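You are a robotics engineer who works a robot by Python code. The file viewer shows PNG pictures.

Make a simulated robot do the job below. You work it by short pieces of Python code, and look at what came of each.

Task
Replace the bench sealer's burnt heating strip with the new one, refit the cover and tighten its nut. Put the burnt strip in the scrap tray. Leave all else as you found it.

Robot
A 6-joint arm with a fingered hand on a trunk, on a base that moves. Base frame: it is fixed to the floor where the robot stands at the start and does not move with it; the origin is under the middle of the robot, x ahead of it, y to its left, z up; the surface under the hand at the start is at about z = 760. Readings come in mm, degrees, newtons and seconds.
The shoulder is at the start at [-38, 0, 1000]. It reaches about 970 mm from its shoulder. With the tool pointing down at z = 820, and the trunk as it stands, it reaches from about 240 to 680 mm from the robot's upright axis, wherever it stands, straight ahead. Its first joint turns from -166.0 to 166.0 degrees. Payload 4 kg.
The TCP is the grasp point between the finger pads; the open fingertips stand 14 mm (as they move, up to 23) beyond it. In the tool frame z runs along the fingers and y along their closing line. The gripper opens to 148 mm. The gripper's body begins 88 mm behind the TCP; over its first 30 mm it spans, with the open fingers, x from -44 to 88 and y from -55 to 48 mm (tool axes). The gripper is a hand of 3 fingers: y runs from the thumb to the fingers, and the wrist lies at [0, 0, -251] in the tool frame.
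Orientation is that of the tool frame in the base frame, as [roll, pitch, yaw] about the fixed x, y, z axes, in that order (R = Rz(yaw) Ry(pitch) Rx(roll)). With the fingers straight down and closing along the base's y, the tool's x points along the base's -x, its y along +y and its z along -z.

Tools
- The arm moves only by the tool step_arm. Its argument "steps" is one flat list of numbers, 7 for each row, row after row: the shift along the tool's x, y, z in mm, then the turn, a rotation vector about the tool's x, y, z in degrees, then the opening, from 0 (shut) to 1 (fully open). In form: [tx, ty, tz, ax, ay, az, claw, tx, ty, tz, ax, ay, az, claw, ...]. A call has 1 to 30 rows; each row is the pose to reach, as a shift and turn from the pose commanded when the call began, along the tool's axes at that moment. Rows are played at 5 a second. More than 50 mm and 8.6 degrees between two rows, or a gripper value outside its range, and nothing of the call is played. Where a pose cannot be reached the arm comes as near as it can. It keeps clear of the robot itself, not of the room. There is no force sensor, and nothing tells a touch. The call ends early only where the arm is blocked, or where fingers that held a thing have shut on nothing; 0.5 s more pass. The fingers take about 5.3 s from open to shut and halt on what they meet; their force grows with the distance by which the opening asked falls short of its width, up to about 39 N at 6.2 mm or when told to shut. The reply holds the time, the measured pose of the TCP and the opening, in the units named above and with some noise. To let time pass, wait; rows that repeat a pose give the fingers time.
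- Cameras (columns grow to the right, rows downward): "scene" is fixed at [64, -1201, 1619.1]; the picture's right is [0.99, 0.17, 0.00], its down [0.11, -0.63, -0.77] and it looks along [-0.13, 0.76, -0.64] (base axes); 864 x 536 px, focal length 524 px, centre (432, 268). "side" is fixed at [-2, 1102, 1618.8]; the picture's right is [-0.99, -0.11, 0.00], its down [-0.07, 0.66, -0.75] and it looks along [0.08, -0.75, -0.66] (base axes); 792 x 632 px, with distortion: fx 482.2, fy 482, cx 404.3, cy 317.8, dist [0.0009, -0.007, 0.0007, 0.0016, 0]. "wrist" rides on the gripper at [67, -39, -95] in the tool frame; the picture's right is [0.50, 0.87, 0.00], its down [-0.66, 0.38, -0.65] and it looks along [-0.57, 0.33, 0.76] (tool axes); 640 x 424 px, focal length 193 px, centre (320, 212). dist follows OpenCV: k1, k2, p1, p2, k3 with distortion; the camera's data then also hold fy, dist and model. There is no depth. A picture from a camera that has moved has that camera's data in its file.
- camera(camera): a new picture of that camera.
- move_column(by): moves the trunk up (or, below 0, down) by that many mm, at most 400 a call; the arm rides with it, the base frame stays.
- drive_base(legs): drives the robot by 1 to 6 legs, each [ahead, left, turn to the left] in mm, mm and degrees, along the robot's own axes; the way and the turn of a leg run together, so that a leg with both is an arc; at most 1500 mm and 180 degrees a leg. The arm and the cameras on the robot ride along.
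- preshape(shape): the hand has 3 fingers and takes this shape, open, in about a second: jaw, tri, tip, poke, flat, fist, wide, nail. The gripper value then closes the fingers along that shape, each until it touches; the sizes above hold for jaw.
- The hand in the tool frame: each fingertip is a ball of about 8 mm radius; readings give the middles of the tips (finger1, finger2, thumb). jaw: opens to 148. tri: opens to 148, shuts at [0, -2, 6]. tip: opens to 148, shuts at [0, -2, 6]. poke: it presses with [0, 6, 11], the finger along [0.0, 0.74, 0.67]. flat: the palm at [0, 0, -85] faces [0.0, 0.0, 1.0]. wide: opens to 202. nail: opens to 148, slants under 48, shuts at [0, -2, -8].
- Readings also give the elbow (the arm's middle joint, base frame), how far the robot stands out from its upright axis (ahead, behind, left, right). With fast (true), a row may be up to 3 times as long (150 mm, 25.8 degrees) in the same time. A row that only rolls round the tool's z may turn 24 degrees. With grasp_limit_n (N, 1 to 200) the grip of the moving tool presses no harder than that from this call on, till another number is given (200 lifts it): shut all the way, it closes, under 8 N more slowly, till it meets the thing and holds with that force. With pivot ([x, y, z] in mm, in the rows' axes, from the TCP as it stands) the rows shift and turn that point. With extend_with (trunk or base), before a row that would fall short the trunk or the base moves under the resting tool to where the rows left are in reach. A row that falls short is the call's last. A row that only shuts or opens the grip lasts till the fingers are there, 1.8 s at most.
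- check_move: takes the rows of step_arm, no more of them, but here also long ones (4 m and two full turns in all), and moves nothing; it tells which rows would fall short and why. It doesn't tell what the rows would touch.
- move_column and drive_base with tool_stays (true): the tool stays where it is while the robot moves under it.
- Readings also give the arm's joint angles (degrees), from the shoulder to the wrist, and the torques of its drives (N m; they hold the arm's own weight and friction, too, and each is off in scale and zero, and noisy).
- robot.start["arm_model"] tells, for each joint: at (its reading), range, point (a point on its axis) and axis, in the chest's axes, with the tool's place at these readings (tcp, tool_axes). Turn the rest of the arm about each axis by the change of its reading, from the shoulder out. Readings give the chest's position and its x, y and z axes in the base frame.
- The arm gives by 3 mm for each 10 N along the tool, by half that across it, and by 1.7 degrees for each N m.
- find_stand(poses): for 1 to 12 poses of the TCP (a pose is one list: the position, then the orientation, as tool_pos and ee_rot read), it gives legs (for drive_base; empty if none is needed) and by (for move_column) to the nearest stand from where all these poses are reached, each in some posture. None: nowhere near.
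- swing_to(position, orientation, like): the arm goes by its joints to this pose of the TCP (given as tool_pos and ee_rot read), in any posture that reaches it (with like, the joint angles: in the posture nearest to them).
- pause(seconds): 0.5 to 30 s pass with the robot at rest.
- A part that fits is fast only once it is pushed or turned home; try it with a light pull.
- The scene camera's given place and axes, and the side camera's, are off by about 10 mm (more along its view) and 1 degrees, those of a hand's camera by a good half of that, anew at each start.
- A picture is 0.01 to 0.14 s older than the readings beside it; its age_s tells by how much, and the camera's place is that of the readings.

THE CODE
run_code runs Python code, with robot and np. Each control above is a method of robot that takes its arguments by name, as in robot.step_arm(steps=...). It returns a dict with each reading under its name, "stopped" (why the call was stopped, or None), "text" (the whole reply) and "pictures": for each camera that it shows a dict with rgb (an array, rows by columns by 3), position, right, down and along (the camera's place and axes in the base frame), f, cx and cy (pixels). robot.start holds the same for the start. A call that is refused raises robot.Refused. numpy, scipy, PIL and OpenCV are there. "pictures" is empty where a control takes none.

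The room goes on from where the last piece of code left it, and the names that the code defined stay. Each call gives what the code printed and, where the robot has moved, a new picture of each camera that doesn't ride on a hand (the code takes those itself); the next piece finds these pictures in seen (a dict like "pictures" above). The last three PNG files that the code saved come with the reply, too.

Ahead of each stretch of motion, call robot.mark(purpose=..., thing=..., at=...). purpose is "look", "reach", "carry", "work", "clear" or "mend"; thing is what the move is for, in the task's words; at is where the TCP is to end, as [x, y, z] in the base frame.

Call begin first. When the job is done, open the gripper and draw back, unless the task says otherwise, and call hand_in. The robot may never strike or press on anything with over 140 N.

Request:
begin()

```text
The code runs in /workdir/runs/start0.
clock: 0.0
tool_pos: [422.6, 82.9, 956.1]
ee_rot: [-180.0, 0.0, -180.0]
grip_width: 147.8
shape: jaw
fingertips: [[71.5, 41.7, 5.6], [-70.7, 40.6, 6.1], [-0.2, -82.4, 6.0]]
joint angles: [-11.4, 6.4, 0.0, 102.5, -2.6, 60.1, -77.6]
joint torques: [-0.16, -17.25, -0.26, -9.19, -0.01, -0.16, -0.03]
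elbow: [112.0, 15.9, 1346.6]
trunk travel left (down, up): [-150.0, 167.0]
robot x, y, heading: [-0.8, -1.6, -0.0]
stands out: [505.0, 316.0, 344.0, 260.0]
chest position: [-68.0, -0.5, 1005.9]
chest axes: [[0.9806, 0.0, -0.1962], [0.0, 1.0, 0.0], [0.1962, 0.0, 0.9806]]
at 0 s; pictures: scene, side
```

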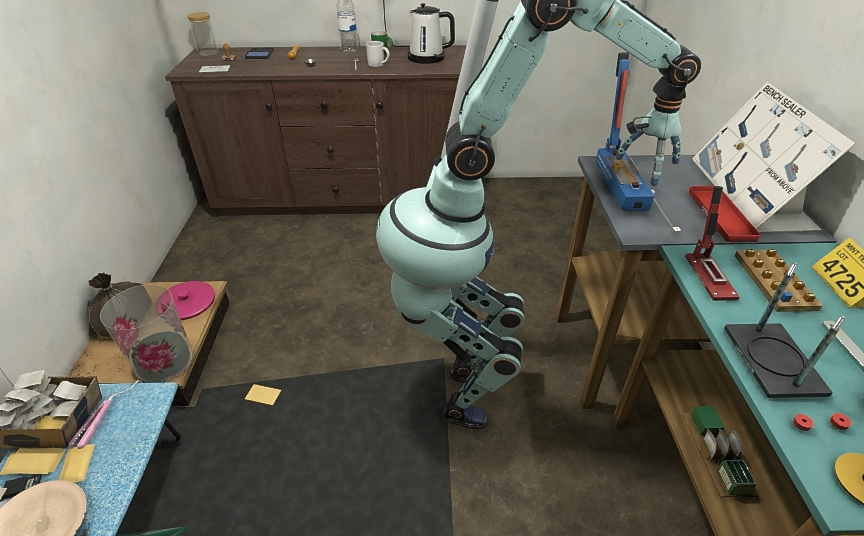

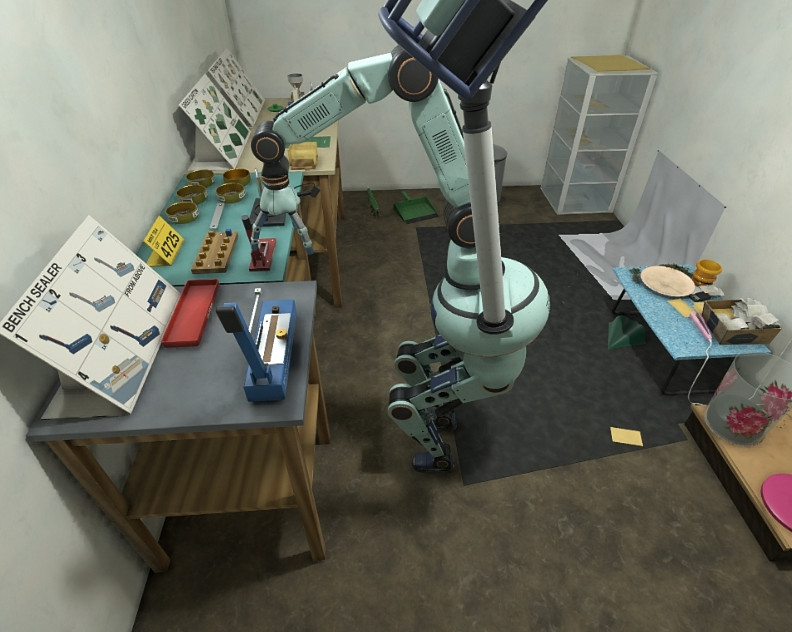

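```python
from PIL import Image
import cv2
print(robot.start.keys())
for k,v in robot.start.items():
    if k!='pictures': print(k, v)
P={}
for c in ['scene','side','wrist']:
    r=robot.camera(camera=c)
    P[c]=r['pictures'][c]
    print(c,{k:v for k,v in P[c].items() if k!='rgb'})
def save(a,n,box=None,s=1):
    im=Image.fromarray(a)
    if box: im=im.crop(box)
    if s!=1: im=im.resize((int(im.width*s),int(im.height*s)),Image.LANCZOS)
    im.save(n)
save(P['wrist']['rgb'],'w.png',None,2)
save(P['scene']['rgb'],'sc.png',(570,40,864,260),4)
save(P['side']['rgb'],'si.png',(0,200,330,440),4)
```

```text
dict_keys(['stopped', 'text', 'clock', 'tool_pos', 'ee_rot', 'grip_width', 'shape', 'fingertips', 'joint angles', 'joint torques', 'elbow', 'trunk travel left (down, up)', 'robot x, y, heading', 'stands out', 'chest position', 'chest axes', 'pictures', 'arm_model'])
stopped None
text clock: 0.0
tool_pos: [422.6, 82.9, 956.1]
ee_rot: [-180.0, 0.0, -180.0]
grip_width: 147.8
shape: jaw
fingertips: [[71.5, 41.7, 5.6], [-70.7, 40.6, 6.1], [-0.2, -82.4, 6.0]]
joint angles: [-11.4, 6.4, 0.0, 102.5, -2.6, 60.1, -77.6]
joint torques: [-0.16, -17.25, -0.26, -9.19, -0.01, -0.16, -0.03]
elbow: [112.0, 15.9, 1346.6]
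trunk travel left (down, up): [-150.0, 167.0]
robot x, y, heading: [-0.8, -1.6, -0.0]
stands out: [505.0, 316.0, 344.0, 260.0]
chest position: [-68.0, -0.5, 1005.9]
chest axes: [[0.9806, 0.0, -0.1962], [0.0, 1.0, 0.0], [0.1962, 0.0, 0.9806]]
clock 0.0
tool_pos [422.6, 82.9, 956.1]
ee_rot [-180.0, 0.0, -180.0]
grip_width 147.8
shape jaw
fingertips [[71.5, 41.7, 5.6], [-70.7, 40.6, 6.1], [-0.2, -82.4, 6.0]]
joint angles [-11.4, 6.4, 0.0, 102.5, -2.6, 60.1, -77.6]
joint torques [-0.16, -17.25, -0.26, -9.19, -0.01, -0.16, -0.03]
elbow [112.0, 15.9, 1346.6]
trunk travel left (down, up) [-150.0, 167.0]
robot x, y, heading [-0.8, -1.6, -0.0]
stands out [505.0, 316.0, 344.0, 260.0]
chest position [-68.0, -0.5, 1005.9]
chest axes [[0.9806, 0.0, -0.1962], [0.0, 1.0, 0.0], [0.1962, 0.0, 0.9806]]
arm_model {'at': [-11.38, 6.35, 0.0, 102.48, -2.56, 60.1, -77.56], 'range': [[-164.0, 164.0], [-84.0, 118.0], [0.0, 0.0], [2.0, 147.0], [-164.0, 164.0], [-115.0, 115.0], [-172.0, 172.0]], 'point': [[30.0, 0.0, -167.5], [30.0, 0.0, 0.0], [42.2, 2.5, 111.6], [107.7, 15.6, 367.9], [222.3, 38.7, 368.2], [440.4, 82.6, 292.3], [454.1, 82.6, 223.7]], 'axis': [[0.0, 0.0, -1.0], [-0.1972, 0.9804, 0.0], [0.0, 0.0, 0.0], [-0.1972, 0.9804, 0.0], [0.9279, 0.1867, -0.3228], [-0.2112, 0.9765, -0.0422], [0.1962, 0.0, -0.9806]], 'slides': [False, False, False, False, False, False, False], 'tcp': [489.5, 82.6, 46.5], 'tool_axes': [[-0.9806, 0.0, -0.1962], [0.0, 1.0, 0.0], [0.1962, 0.0, -0.9806]]}
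scene {'position': array([   64. , -1201. ,  1619.1]), 'right': array([0.9857, 0.1688, 0.    ]), 'down': array([ 0.1076, -0.6283, -0.7705]), 'along': array([-0.13  ,  0.7594, -0.6375]), 'f': 524.4, 'cx': 432.0, 'cy': 268.0, 'age_s': 0.04}
side {'position': array([  -2. , 1102. , 1618.8]), 'right': array([-0.994 , -0.1092,  0.    ]), 'down': array([-0.072 ,  0.6552, -0.752 ]), 'along': array([ 0.0821, -0.7475, -0.6591]), 'f': 482.2, 'cx': 404.3, 'cy': 317.8, 'fy': 482.0, 'dist': array([ 0.0009, -0.007 ,  0.0007,  0.0016,  0.    ]), 'model': 'radial', 'age_s': 0.051}
wrist {'position': array([ 354.4,   43.4, 1050.6]), 'right': array([-5.020e-01,  8.648e-01,  2.000e-04]), 'down': array([0.6546, 0.3797, 0.6537]), 'along': array([ 0.5653,  0.3283, -0.7567]), 'f': 193.1, 'cx': 320.0, 'cy': 212.0, 'age_s': 0.032}
at 0 s; pictures: w.png, sc.png, si.png
```

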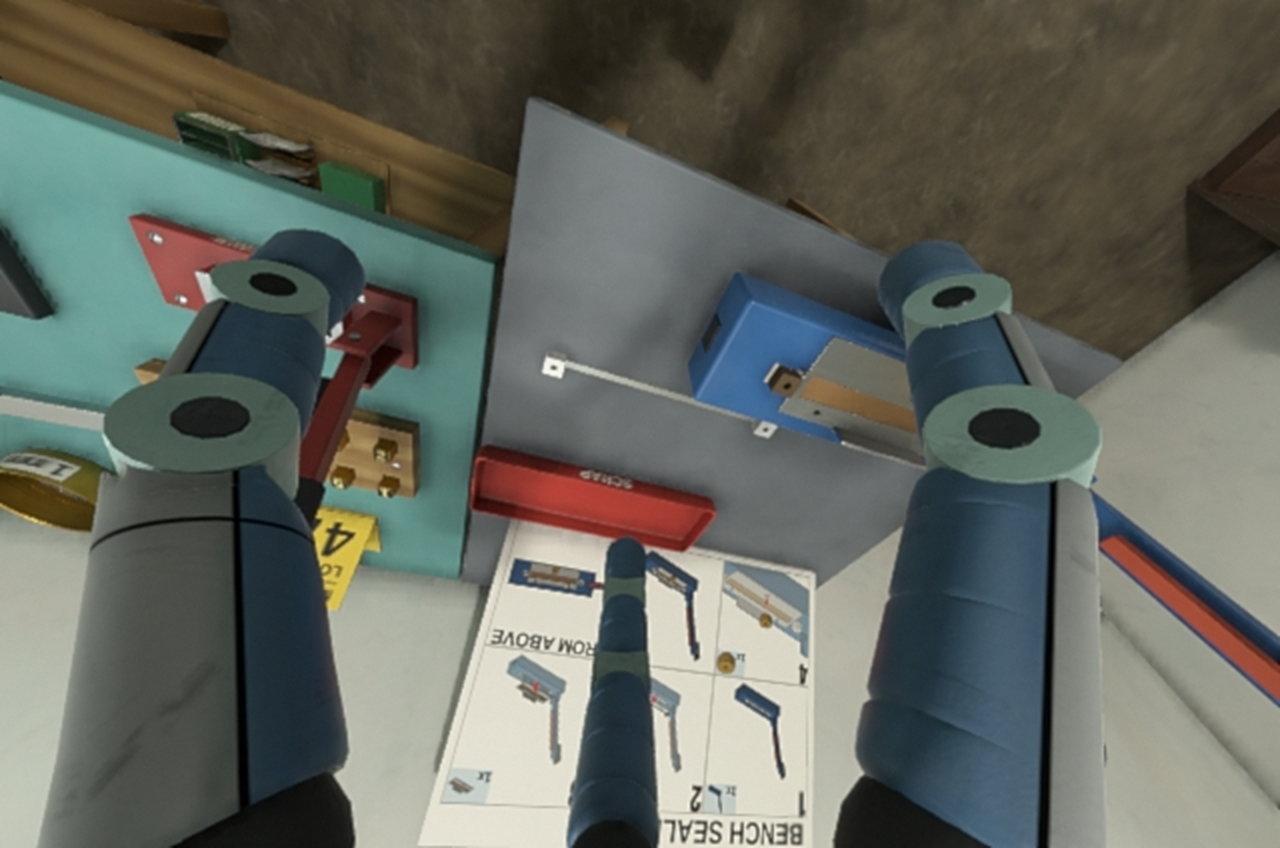

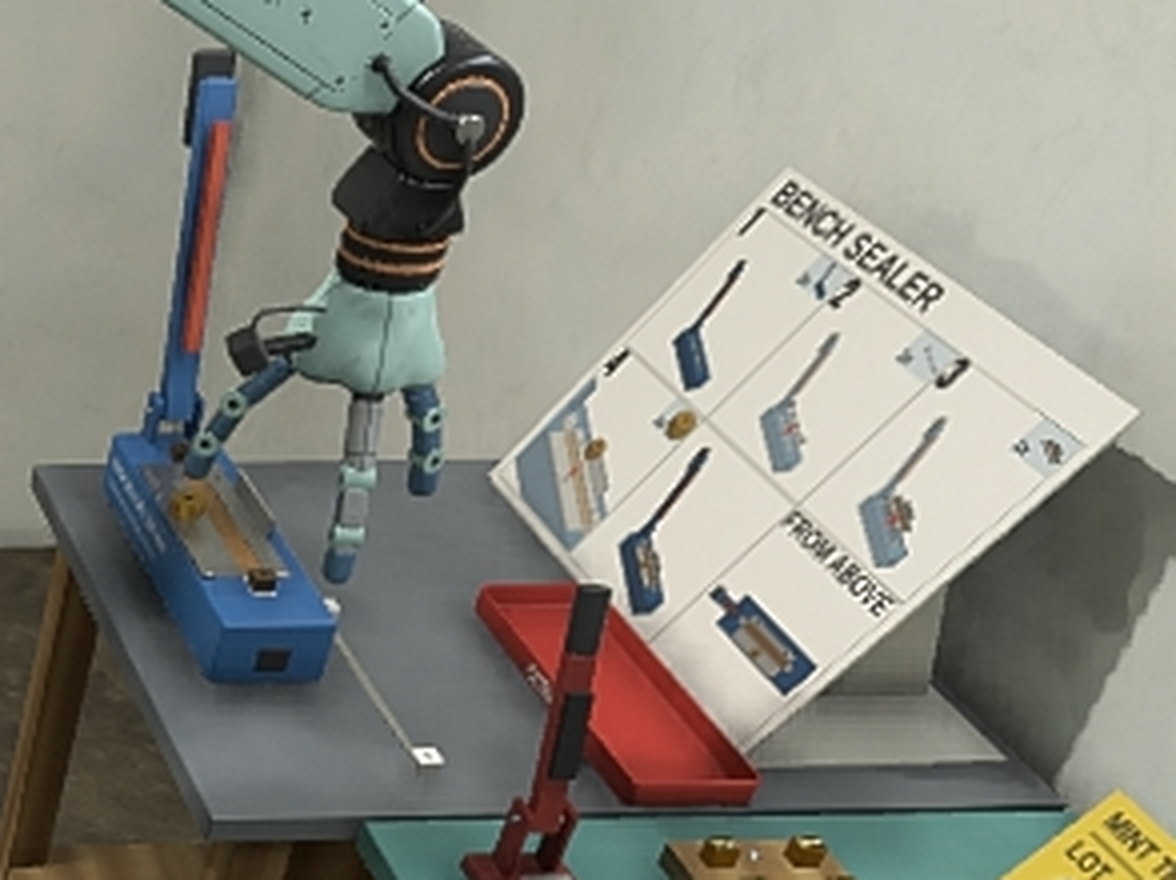

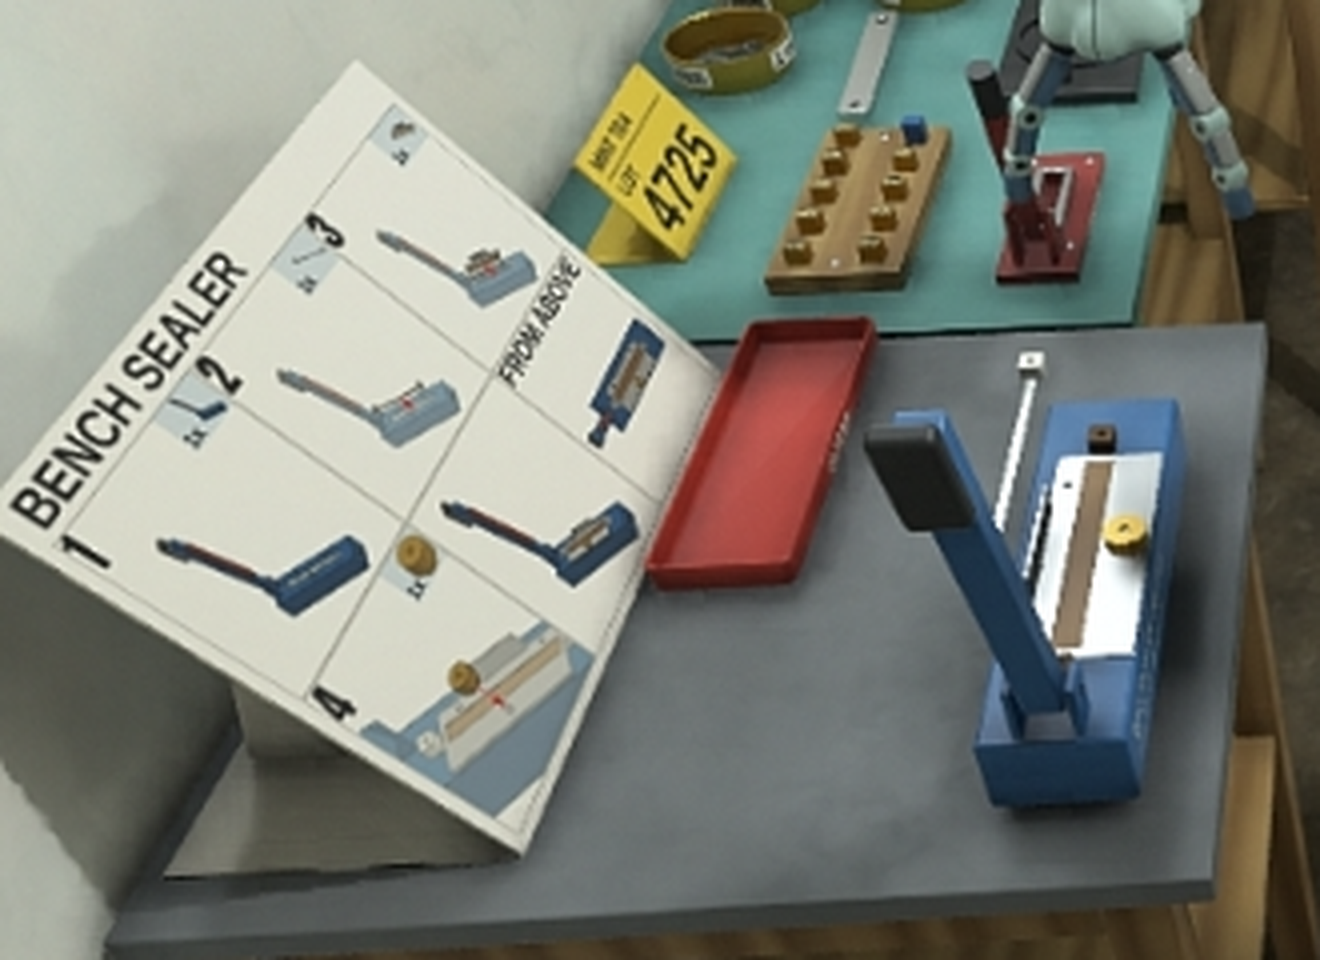

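```python
from scipy.spatial.transform import Rotation as Rot
def grab(c,n=8):
    acc=None
    L=[]
    for i in range(n):
        r=robot.camera(camera=c); p=r['pictures'][c]; L.append(p)
    q=dict(L[-1]); q['rgb']=np.clip(np.mean([p['rgb'].astype(float) for p in L],0),0,255).astype(np.uint8)
    for k in ['position','right','down','along']:
        q[k]=np.mean([p[k] for p in L],0)
    q['r']={k:v for k,v in r.items() if k not in('pictures',)}
    return q
def ray(p,u,v):
    if 'dist' in p:
        K=np.array([[p['f'],0,p['cx']],[0,p['fy'],p['cy']],[0,0,1]])
        x,y=cv2.undistortPoints(np.array([[[u,v]]],float),K,np.array(p['dist']))[0,0]
    else:
        x=(u-p['cx'])/p['f'];y=(v-p['cy'])/p['f']
    d=p['right']*x+p['down']*y+p['along']
    return np.array(p['position'],float),d/np.linalg.norm(d)
def onz(p,u,v,z):
    o,d=ray(p,u,v); return o+d*(z-o[2])/d[2]
def proj(p,X):
    X=np.array(X,float)-p['position']
    z=X@p['along']; x=X@p['right']/z; y=X@p['down']/z
    if 'dist' in p:
        k1,k2,p1,p2,k3=p['dist']; r2=x*x+y*y; s=1+k1*r2+k2*r2*r2+k3*r2**3
        x,y=x*s+2*p1*x*y+p2*(r2+2*x*x), y*s+p1*(r2+2*y*y)+2*p2*x*y
    return np.stack([x*p['f']+p['cx'],y*p.get('fy',p['f'])+p['cy']],-1)
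def tri(obs):
    A=np.zeros((3,3));b=np.zeros(3)
    R=[ray(p,u,v) for p,u,v in obs]
    for o,d in R:
        M=np.eye(3)-np.outer(d,d);A+=M;b+=M@o
    X=np.linalg.solve(A,b)
    return X,[round(float(np.linalg.norm(np.cross(X-o,d))),1) for o,d in R]
from PIL import ImageDraw
def zoom(p,n,box,s,grid=10,pts=None):
    a=p['rgb'] if isinstance(p,dict) else p
    im=Image.fromarray(a).crop(box); im=im.resize((int(im.width*s),int(im.height*s)),Image.BICUBIC)
    d=ImageDraw.Draw(im)
    # ticks in continuous coords (pixel i spans i..i+1)
    if grid:
        for u in range((box[0]//grid+1)*grid,box[2],grid):
            x=(u-box[0])*s; d.line([x,0,x,8],fill=(255,255,0)); d.text((x+2,8),str(u),fill=(255,255,0))
        for v in range((box[1]//grid+1)*grid,box[3],grid):
            y=(v-box[1])*s; d.line([0,y,8,y],fill=(255,255,0)); d.text((10,y-5),str(v),fill=(255,255,0))
    if pts is not None:
        for u,v in pts:
            x=(u-box[0])*s;y=(v-box[1])*s
            d.line([x-5,y,x+5,y],fill=(255,0,255));d.line([x,y-5,x,y+5],fill=(255,0,255))
    im.save(n)
S0={c:grab(c,10) for c in ['scene','side','wrist']}
print(S0['wrist']['r'])
zoom(S0['scene'],'sc.png',(585,130,700,245),9)
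zoom(S0['side'],'si.png',(210,275,320,410),8)
zoom(S0['wrist'],'w.png',(255,120,475,250),6)
```

```text
{'stopped': None, 'text': 'taken', 'taken': ''}
at 0 s; pictures: sc.png, si.png, w.png
```

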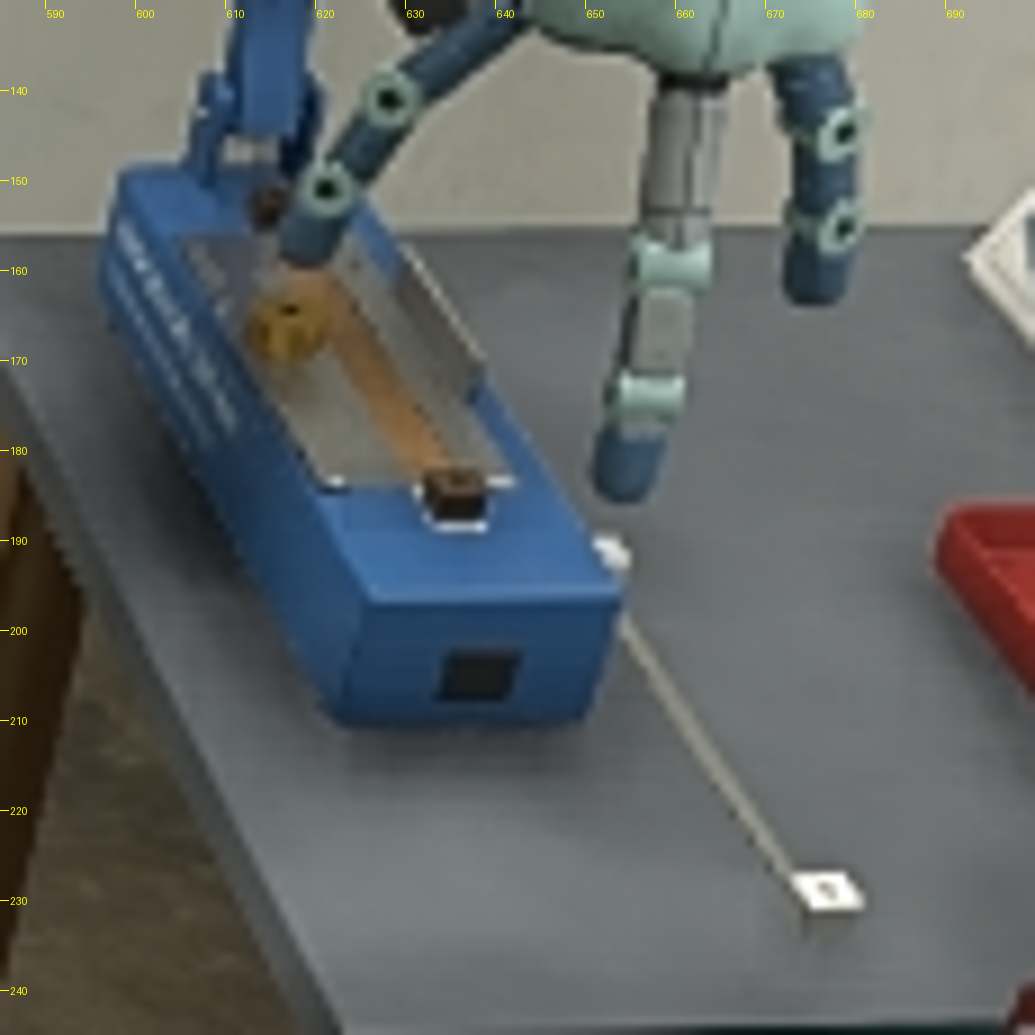

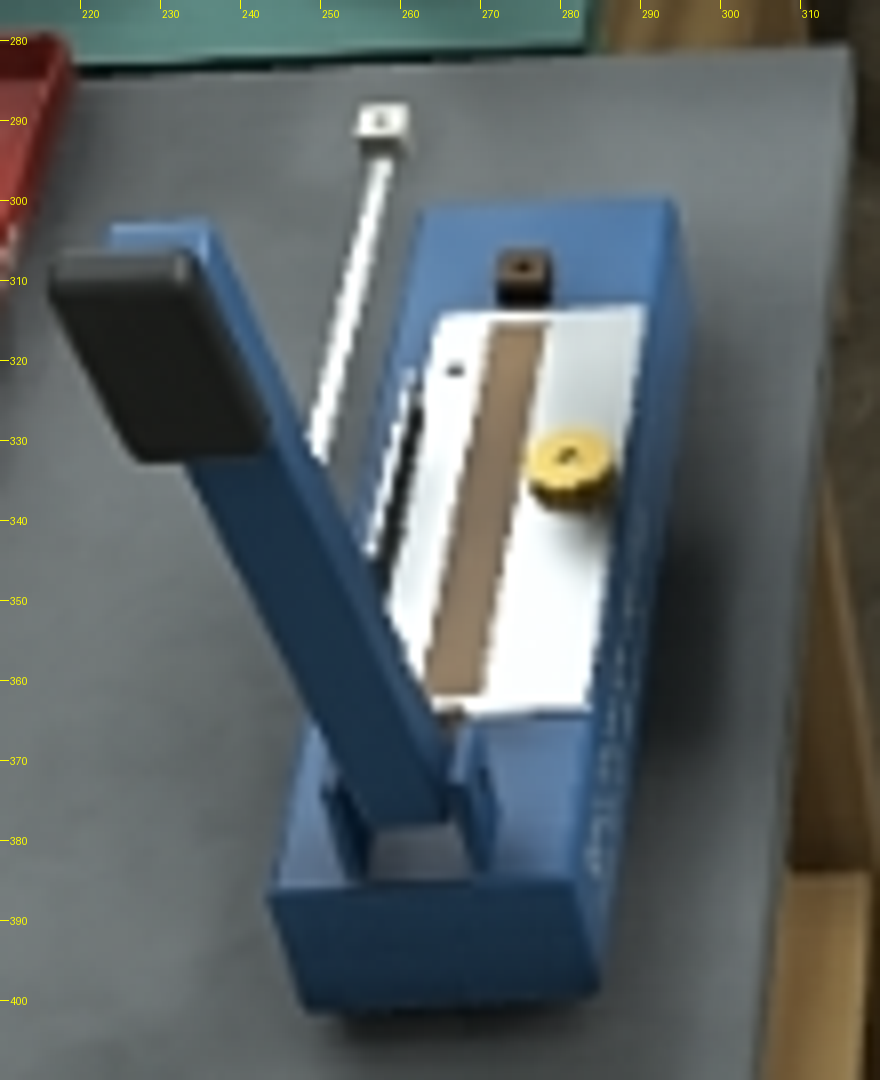

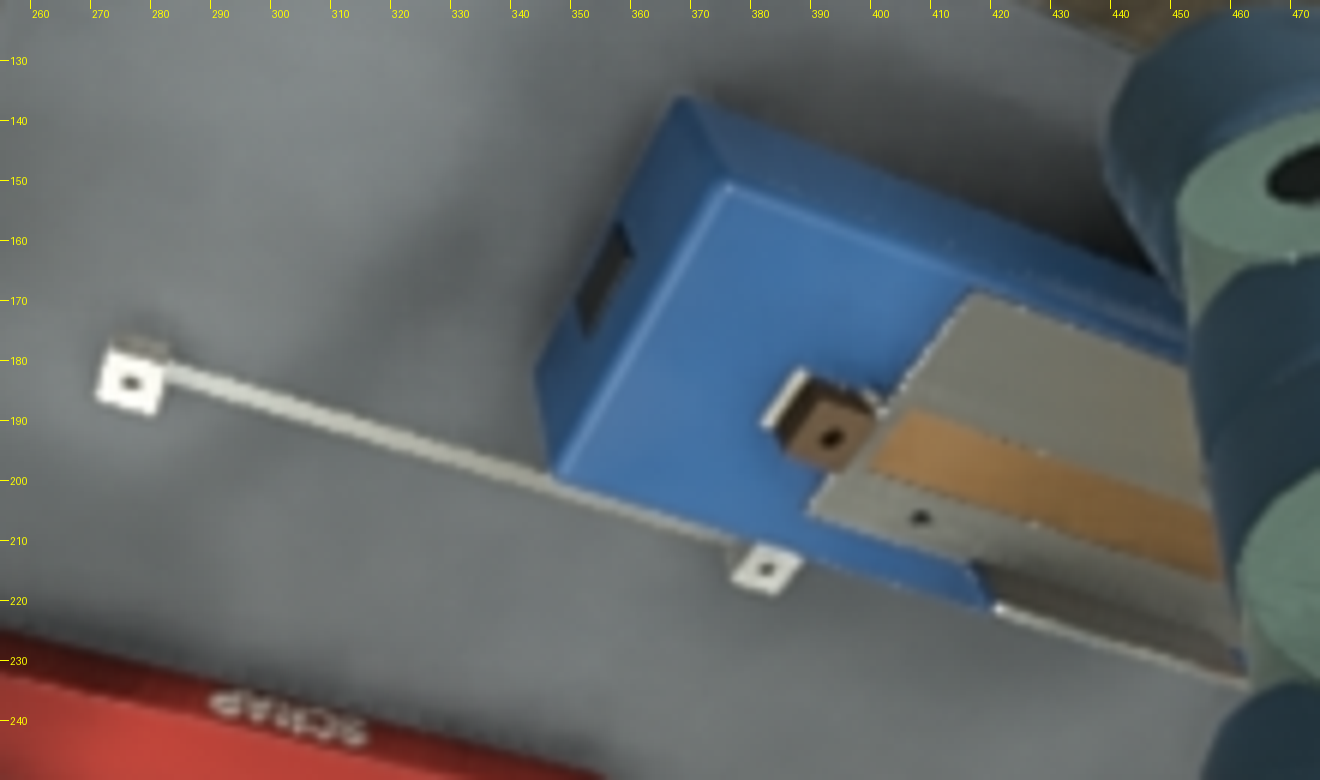

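```python
sc,si,w0=S0['scene'],S0['side'],S0['wrist']
def SC(x,y): return (sc,585+x/9,130+y/9)
def SI(x,y): return (si,210+x/8,275+y/8)
def W(x,y): return (w0,255+x/6,120+y/6)
F={
'newA':[SC(826,890),SI(381,120),W(131,382)],
'oldA':[SC(459,480),SI(523,267),W(831,438)],
'nut':[SC(290,310),SI(568,456)],
'top_near_-x':[SC(368,600),SI(671,203),W(728,187)],
'top_near_+x':[SC(620,594),SI(422,208),W(556,474)],
'top_far_-x':[SC(121,172),SI(575,880)],
'cov_near-x':[SC(322,484),SI(645,306),W(972,290)],
'cov_near+x':[SC(514,481),SI(440,314),W(808,512)],
'pin':[SI(456,370),W(921,517)],
'tabtop_near':[SC(484,360),SI(413,370),W(995,607)],
'tabtop_far':[SC(408,250),SI(368,556)],
'bot_near-x':[SC(338,725),W(682,96)],
'tablecorner':[(sc,570+210/4,40+820/4),SI(848,46),(w0,530/2,97/2)],
}
for k,o in F.items():
    X,e=tri(o); print(k,X.round(1),e)
    if len(o)==3: print('     ',tri(o[:2])[0].round(1),tri(o[1:])[0].round(1),tri([o[0],o[2]])[0].round(1))
for z in (760,770):
    print(onz(*W(131,382),z),onz(*W(766,569),z))
zoom(S0['wrist']['rgb'][::-1,::-1].copy(),'w.png',(225,0,440,170),6,0)
zoom(S0['side'],'si.png',(0,210,190,420),6,0)
zoom(S0['scene'],'sc.png',(688,78,858,232),7,0)
```

```text
newA [531.   72.4 782. ] [3.7, 5.0, 6.9]
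      [528.6  77.6 780.7] [536.2  68.8 775.8] [528.1  67.2 790. ]
oldA [428.  208.8 835. ] [5.2, 4.3, 8.1]
      [423.7 213.1 835.7] [431.3 206.7 831.6] [425.5 196.7 846.5]
nut [378.5 305.4 843.8] [0.0, 0.0]
top_near_-x [397.5 155.8 819.9] [5.0, 3.9, 8.0]
      [393.3 159.1 820.4] [400.6 153.8 816.7] [398.  151.9 825.1]
top_near_+x [475.5 168.  822.6] [5.1, 3.7, 7.3]
      [472.1 173.  822.5] [479.6 165.8 818.5] [471.1 157.7 833.7]
top_far_-x [337.1 446.  821.3] [0.1, 0.1]
cov_near-x [387.9 214.5 826. ] [5.5, 3.6, 8.0]
      [383.6 218.2 827.4] [391.  212.2 822.6] [387.9 207.6 832.9]
cov_near+x [450.1 225.5 827.5] [5.7, 3.6, 8.2]
      [445.8 229.9 828. ] [453.8 223.5 824.3] [445.5 210.3 841. ]
pin [440.6 248.8 824.3] [5.4, 5.4]
tabtop_near [441.  271.4 845.4] [5.2, 4.6, 8.3]
      [436.5 275.4 846.2] [444.  269.2 842.4] [434.9 247.  863.6]
tabtop_far [422.3 353.8 845.1] [0.1, 0.1]
bot_near-x [397.9 150.4 778.9] [5.1, 5.1]
tablecorner [382.9  -5.5 766. ] [4.2, 2.8, 5.8]
      [380.3  -1.5 765.7] [386.5 -10.7 758.5] [382.9  -7.1 769.6]
[552.57427648  70.41464892 760.        ] [514.66455942 282.45011501 760.        ]
[545.75479002  69.48503264 770.        ] [509.14960555 274.22402709 770.        ]
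at 0 s; pictures: w.png, si.png, sc.png
```

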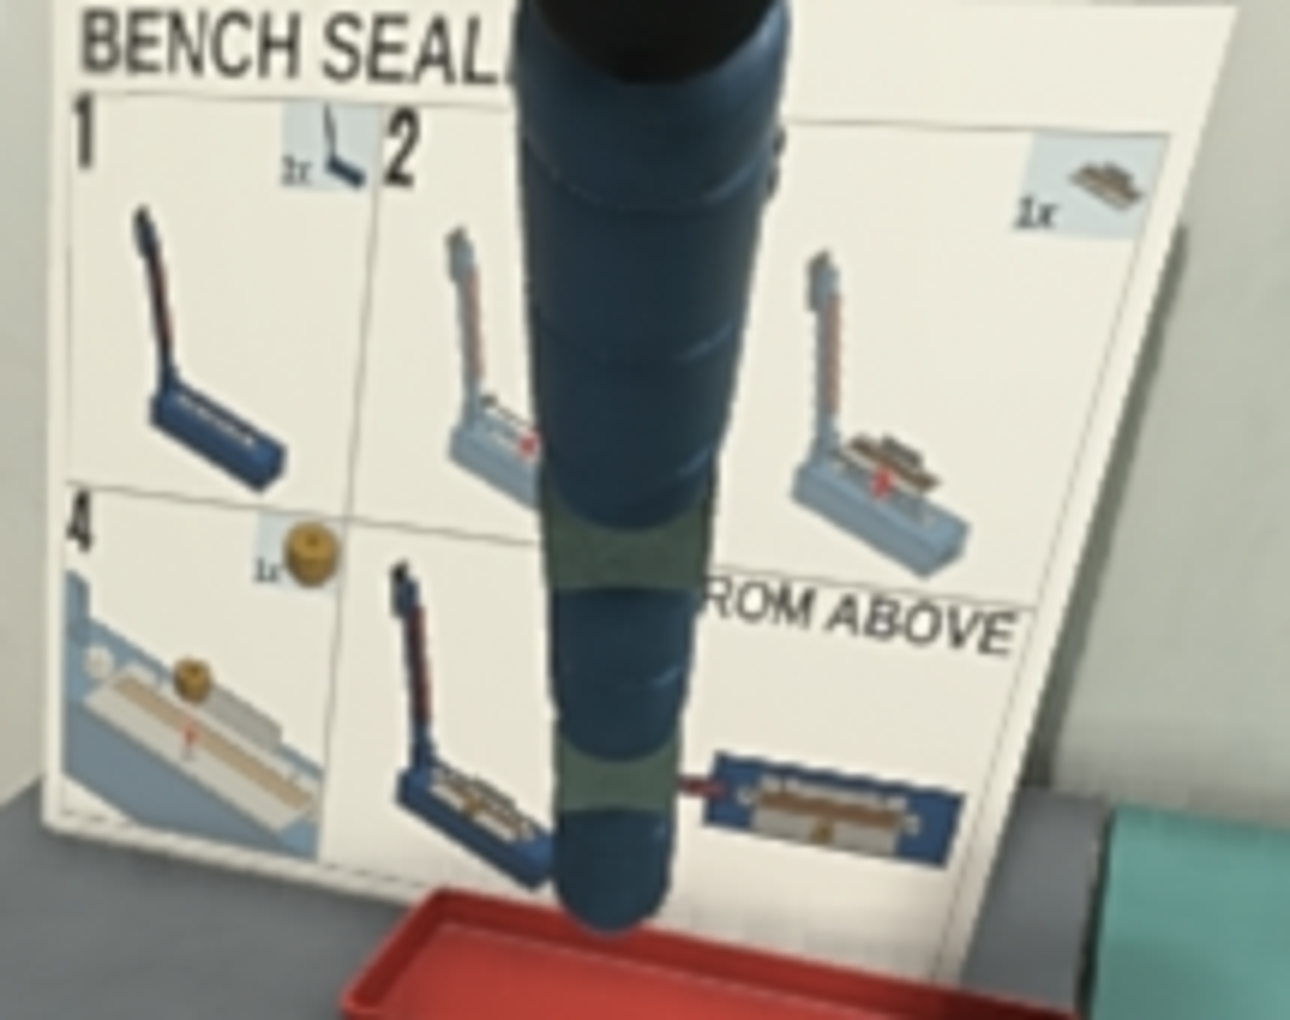

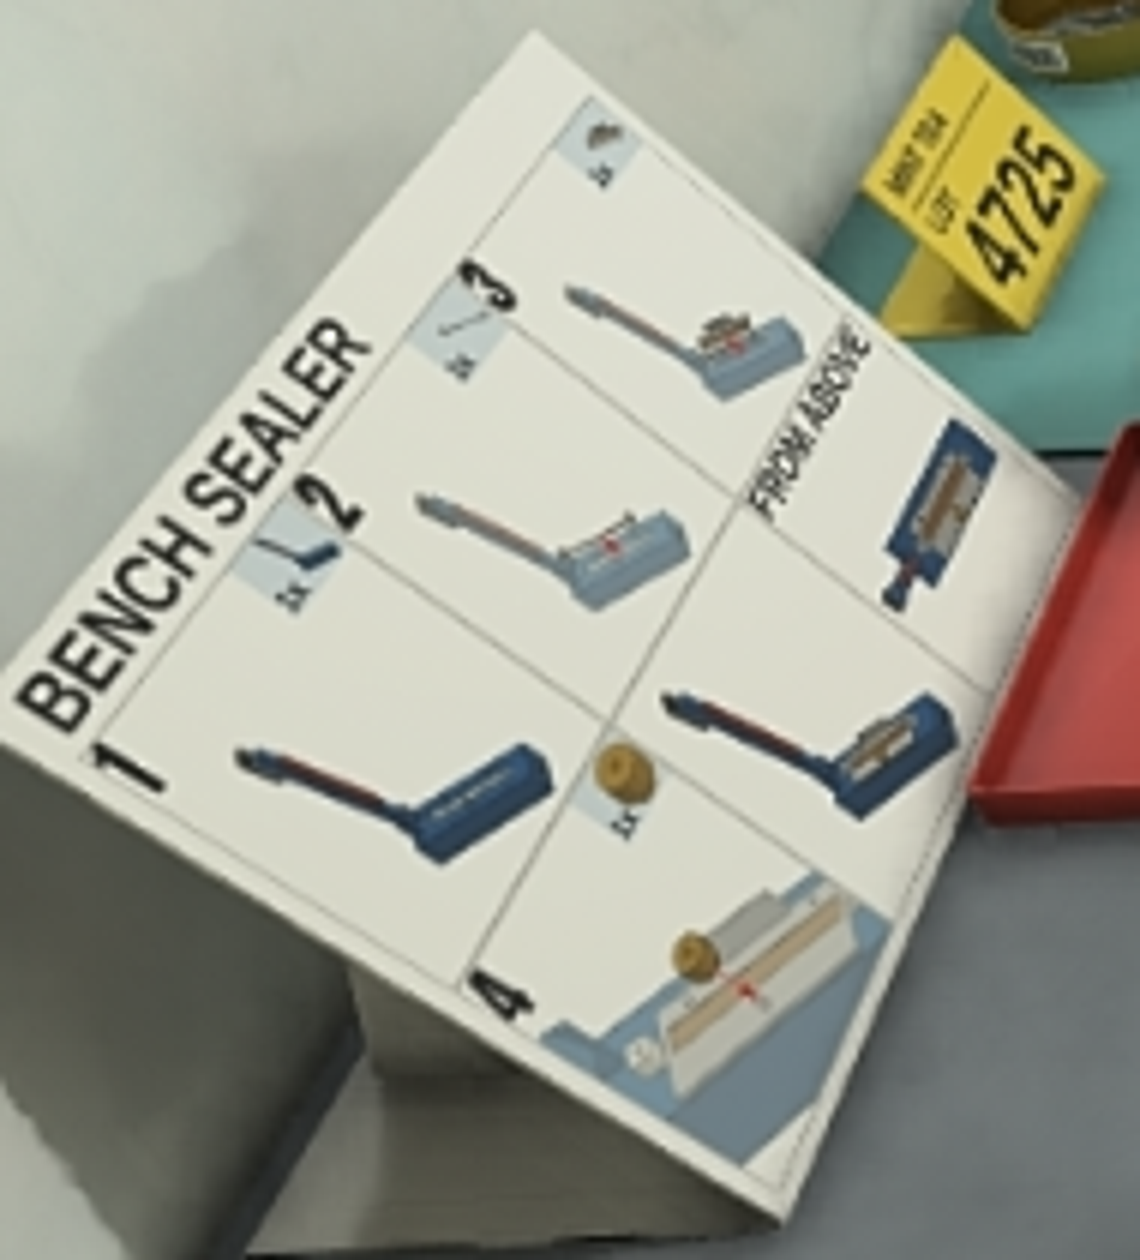

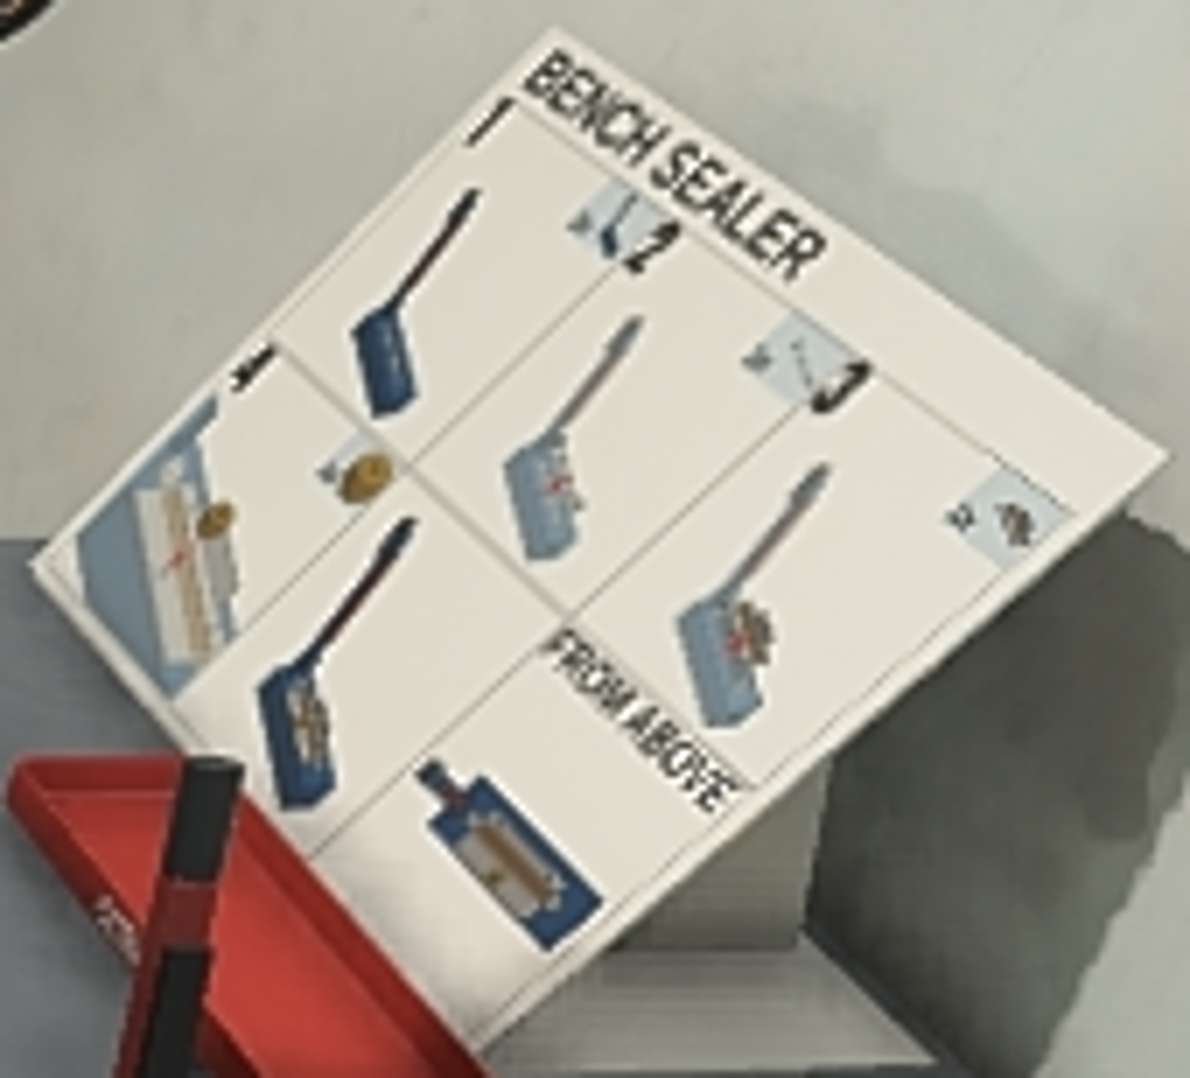

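```python
def SC4(x,y): return (sc,570+x/4,40+y/4)
def SI4(x,y): return (si,0+x/4,200+y/4)
F2={'lever_top_front':[SC4(219,80),SI4(920,414)],
'handle_top':[SC4(214,56),SI4(900,432)],
'tray_far_-x':[SC4(482,588),SI4(800,570),(w0,716/2,512/2)],
'tray_near_-x':[SC4(630,783),SI4(872,318),(w0,480/2,455/2)],
'tray_near_+x':[SC4(758,778),SI4(752,323),(w0,472/2,508/2)],
'card_top_far':[SC4(787,166),SI4(0,495)],
'card_top_near':[SC4(1139,411),SI4(357,60)],
'card_bot_far':[SC4(490,474),SI4(522,853)],
'table_far_-x':[SC4(33,467),SI4(1216,878)],
'hinge_-x':[SC(210,80),SI(468,735)],
}
for k,o in F2.items():
    X,e=tri(o[:2]); print(k,X.round(1),e)
# fingertips
st=robot.start
R0=Rot.from_euler('xyz',st['ee_rot'],degrees=True).as_matrix()
tips=[np.array(st['tool_pos'])+R0@np.array(t) for t in st['fingertips']]
print(tips)
zoom(sc,'sc.png',(600,90,700,200),9,10,[proj(sc,t) for t in tips])
zoom(si,'si.png',(230,170,330,270),9,10,[proj(si,t) for t in tips])
zoom(w0,'w.png',(0,0,640,424),2,50,[proj(w0,t) for t in tips])
```

```text
lever_top_front [ 365.4  500.1 1091.9] [0.2, 0.2]
handle_top [ 362.1  523.9 1102. ] [0.2, 0.2]
tray_far_-x [602.2 302.3 786.3] [5.7, 5.7]
tray_near_-x [652.2  53.9 789.8] [0.3, 0.3]
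tray_near_+x [735.5  70.4 791.7] [1.4, 1.4]
card_top_far [ 798.9  539.  1038.5] [0.8, 0.8]
card_top_near [ 882.6  141.  1034.8] [2.7, 2.7]
card_bot_far [660.  522.4 775.8] [0.5, 0.5]
table_far_-x [283.7 490.3 765.9] [0.0, 0.0]
hinge_-x [360.4 436.1 864.6] [1.5, 1.5]
[array([351.1, 124.6, 950.5]), array([493.3, 123.5, 950. ]), array([4.228e+02, 5.000e-01, 9.501e+02])]
at 0 s; pictures: sc.png, si.png, w.png
```

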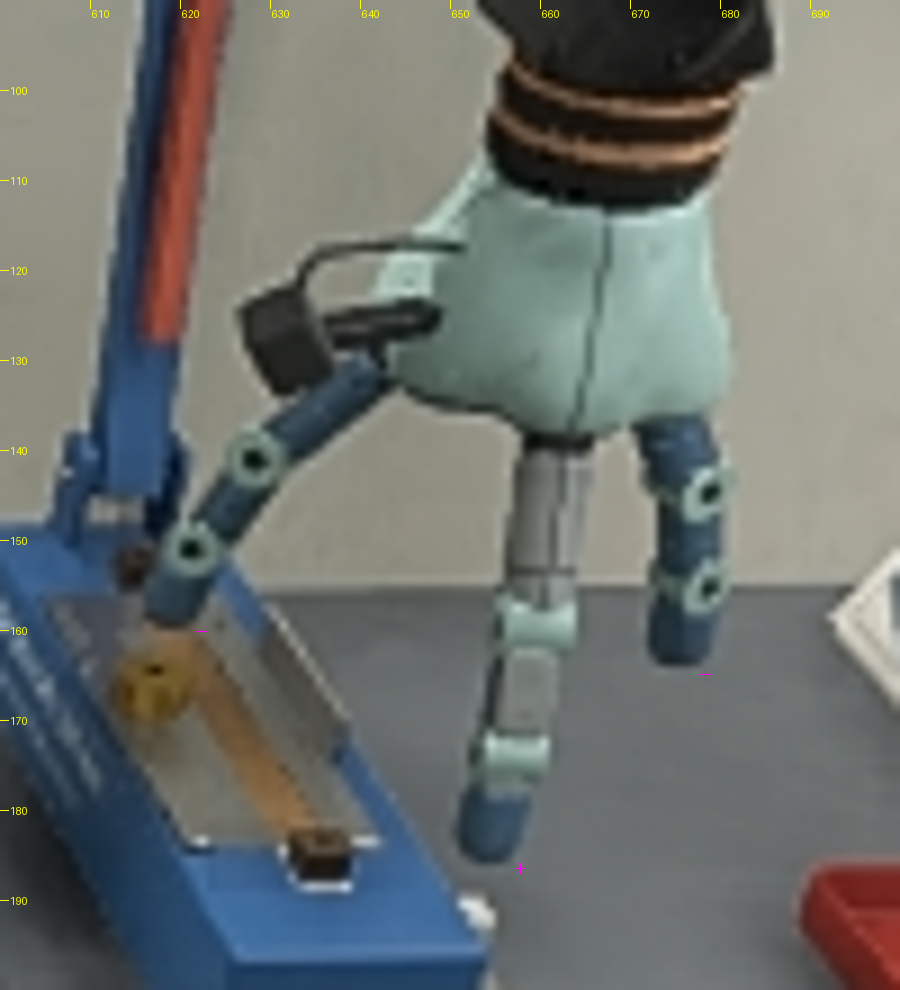

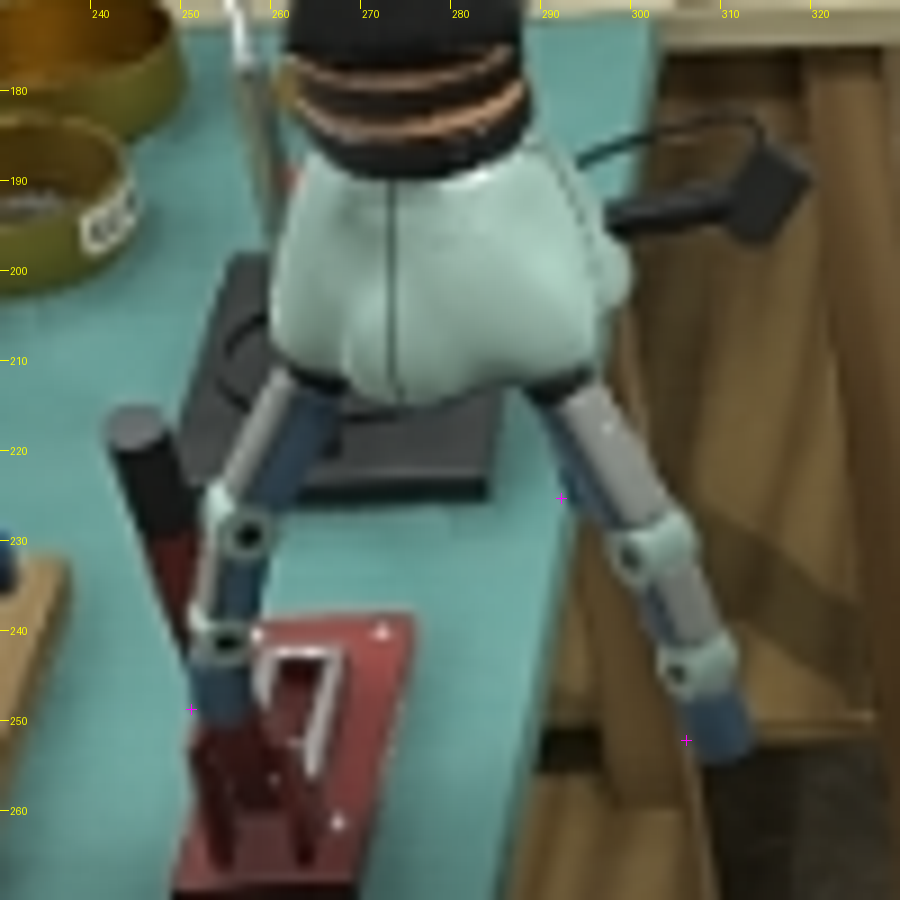

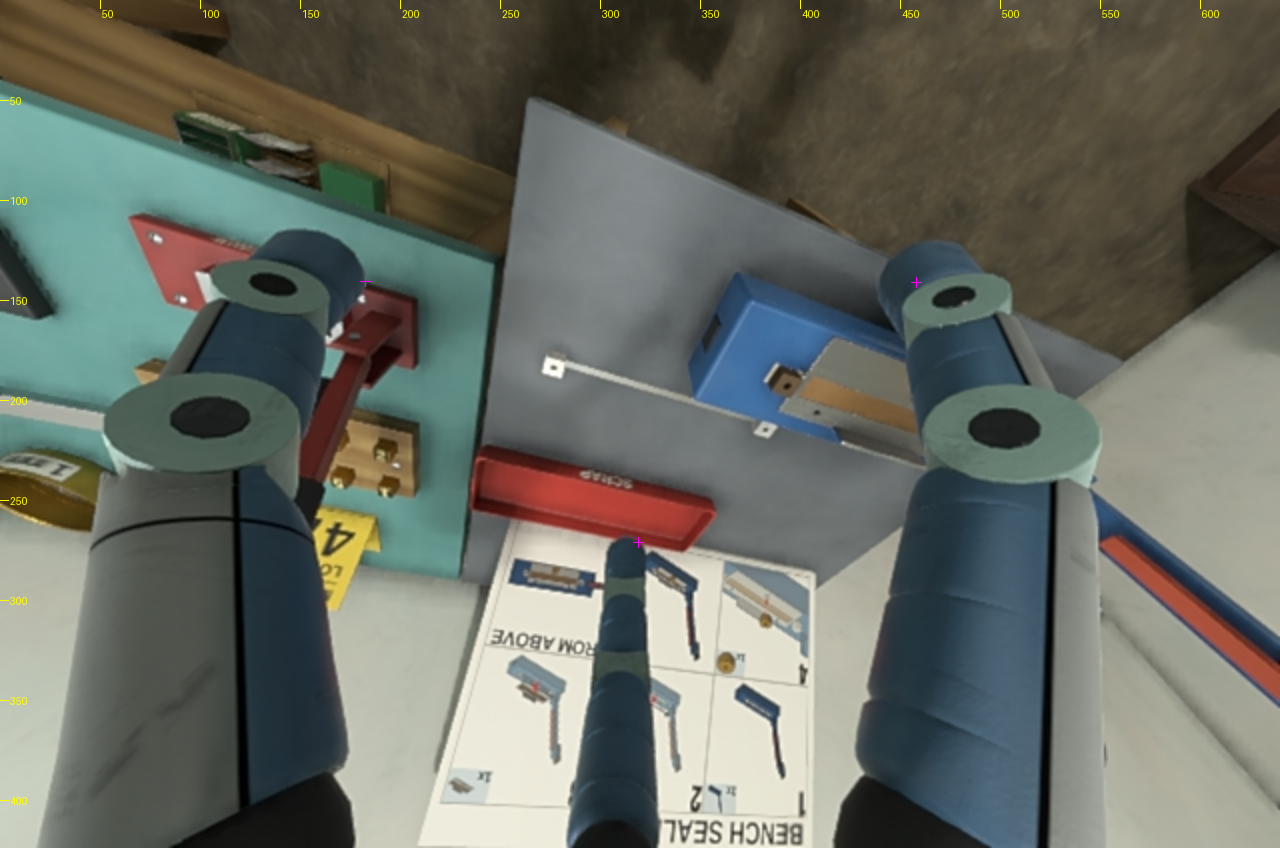

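```python
import pickle
D0=np.diag([-1.,1,-1])
def Rpsi(psi): return Rot.from_euler('z',psi,degrees=True).as_matrix()@D0
# nominal hand-eye
tc0=np.array([67.,-39,-95])
def camR(p): return np.stack([p['right'],p['down'],p['along']],1)
L=[robot.camera(camera='wrist')['pictures']['wrist'] for i in range(10)]
print(np.std([p['position'] for p in L],0), np.mean([p['position'] for p in L],0), np.std([p['along'] for p in L],0))
print(R0.T@camR(w0), R0.T@(w0['position']-np.array(st['tool_pos'])))
CMD={'p':np.array(st['tool_pos'],float),'psi':0.0,'tilt':np.zeros(3),'g':1.0}
def Rfull(psi,tilt): return Rot.from_rotvec(tilt,degrees=True).as_matrix()@Rpsi(psi)
GW=147.8
def mkrows(poses):
    Rc=Rfull(CMD['psi'],CMD['tilt']); rows=[]; prev=np.zeros(3)
    for p,psi,tilt,g in poses:
        t=Rc.T@(np.array(p)-CMD['p'])
        rv=Rot.from_matrix(Rc.T@Rfull(psi,tilt)).as_rotvec(degrees=True)
        rows+= [float(x) for x in (*t,*rv,min(1,max(0,g)))]
    return rows
LAST={}
def show(r):
    print({k:r.get(k) for k in ['stopped','clock','tool_pos','ee_rot','grip_width','fingertips','joint angles','joint torques']})
def play(poses,quiet=False,**kw):
    global LAST
    for i in range(0,len(poses),30):
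        ch=poses[i:i+30]
        r=robot.step_arm(steps=mkrows(ch),**kw)
        p,psi,tilt,g=ch[-1]
        CMD.update(p=np.array(p,float),psi=psi,tilt=np.array(tilt,float),g=g)
        LAST=r
        if r['stopped']:
            print('STOPPED',r['text']); return r
    if not quiet: show(r)
    return r
def seg(frm,p=None,psi=None,w=None,tilt=None,step=35,astep=8.3,n=None):
    p0,psi0,t0,g0=frm
    p1=p0 if p is None else np.array(p,float); psi1=psi0 if psi is None else psi
    t1=t0 if tilt is None else np.array(tilt,float); g1=g0 if w is None else w/GW
    if n is None: n=int(max(1,np.ceil(np.linalg.norm(p1-p0)/step),np.ceil((abs(psi1-psi0)+np.linalg.norm(t1-t0))/astep)))
    return [(p0+(p1-p0)*k/n,psi0+(psi1-psi0)*k/n,t0+(t1-t0)*k/n,g0+(g1-g0)*k/n) for k in range(1,n+1)]
def cur(): return (CMD['p'].copy(),CMD['psi'],CMD['tilt'].copy(),CMD['g'])
def path(*segs):
    out=[];f=cur()
    for s in segs:
        out+=seg(f,**s); f=out[-1]
    return out
full=path(dict(p=[405,185,935],psi=-100,w=85),dict(p=[383,298,895],psi=-215,w=50))
print(len(full))
print(robot.check_move(steps=mkrows(full))['text'])
```

```text
[5.68434189e-14 7.10542736e-15 2.27373675e-13] [ 354.4   43.4 1050.6] [1.11022302e-16 0.00000000e+00 1.11022302e-16]
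[[ 5.020e-01 -6.546e-01 -5.653e-01]
 [ 8.648e-01  3.797e-01  3.283e-01]
 [-2.000e-04 -6.537e-01  7.567e-01]] [ 68.2 -39.5 -94.5]
27
would fall short: row 23, 24, 25, 26, 27 (row 23: joint 6 at its end (1 is at the shoulder); short by 1.0 mm and 56.0 degrees; another posture of the arm reaches the last pose; with extend_with the robot looks for a place from which the rows are in reach)
fingertips at the last pose, as now bent (base frame): [[417.0, 223.0, 889.0], [301.0, 305.0, 889.0], [429.0, 365.0, 889.0]]
at 0 s; pictures: scene, side
```

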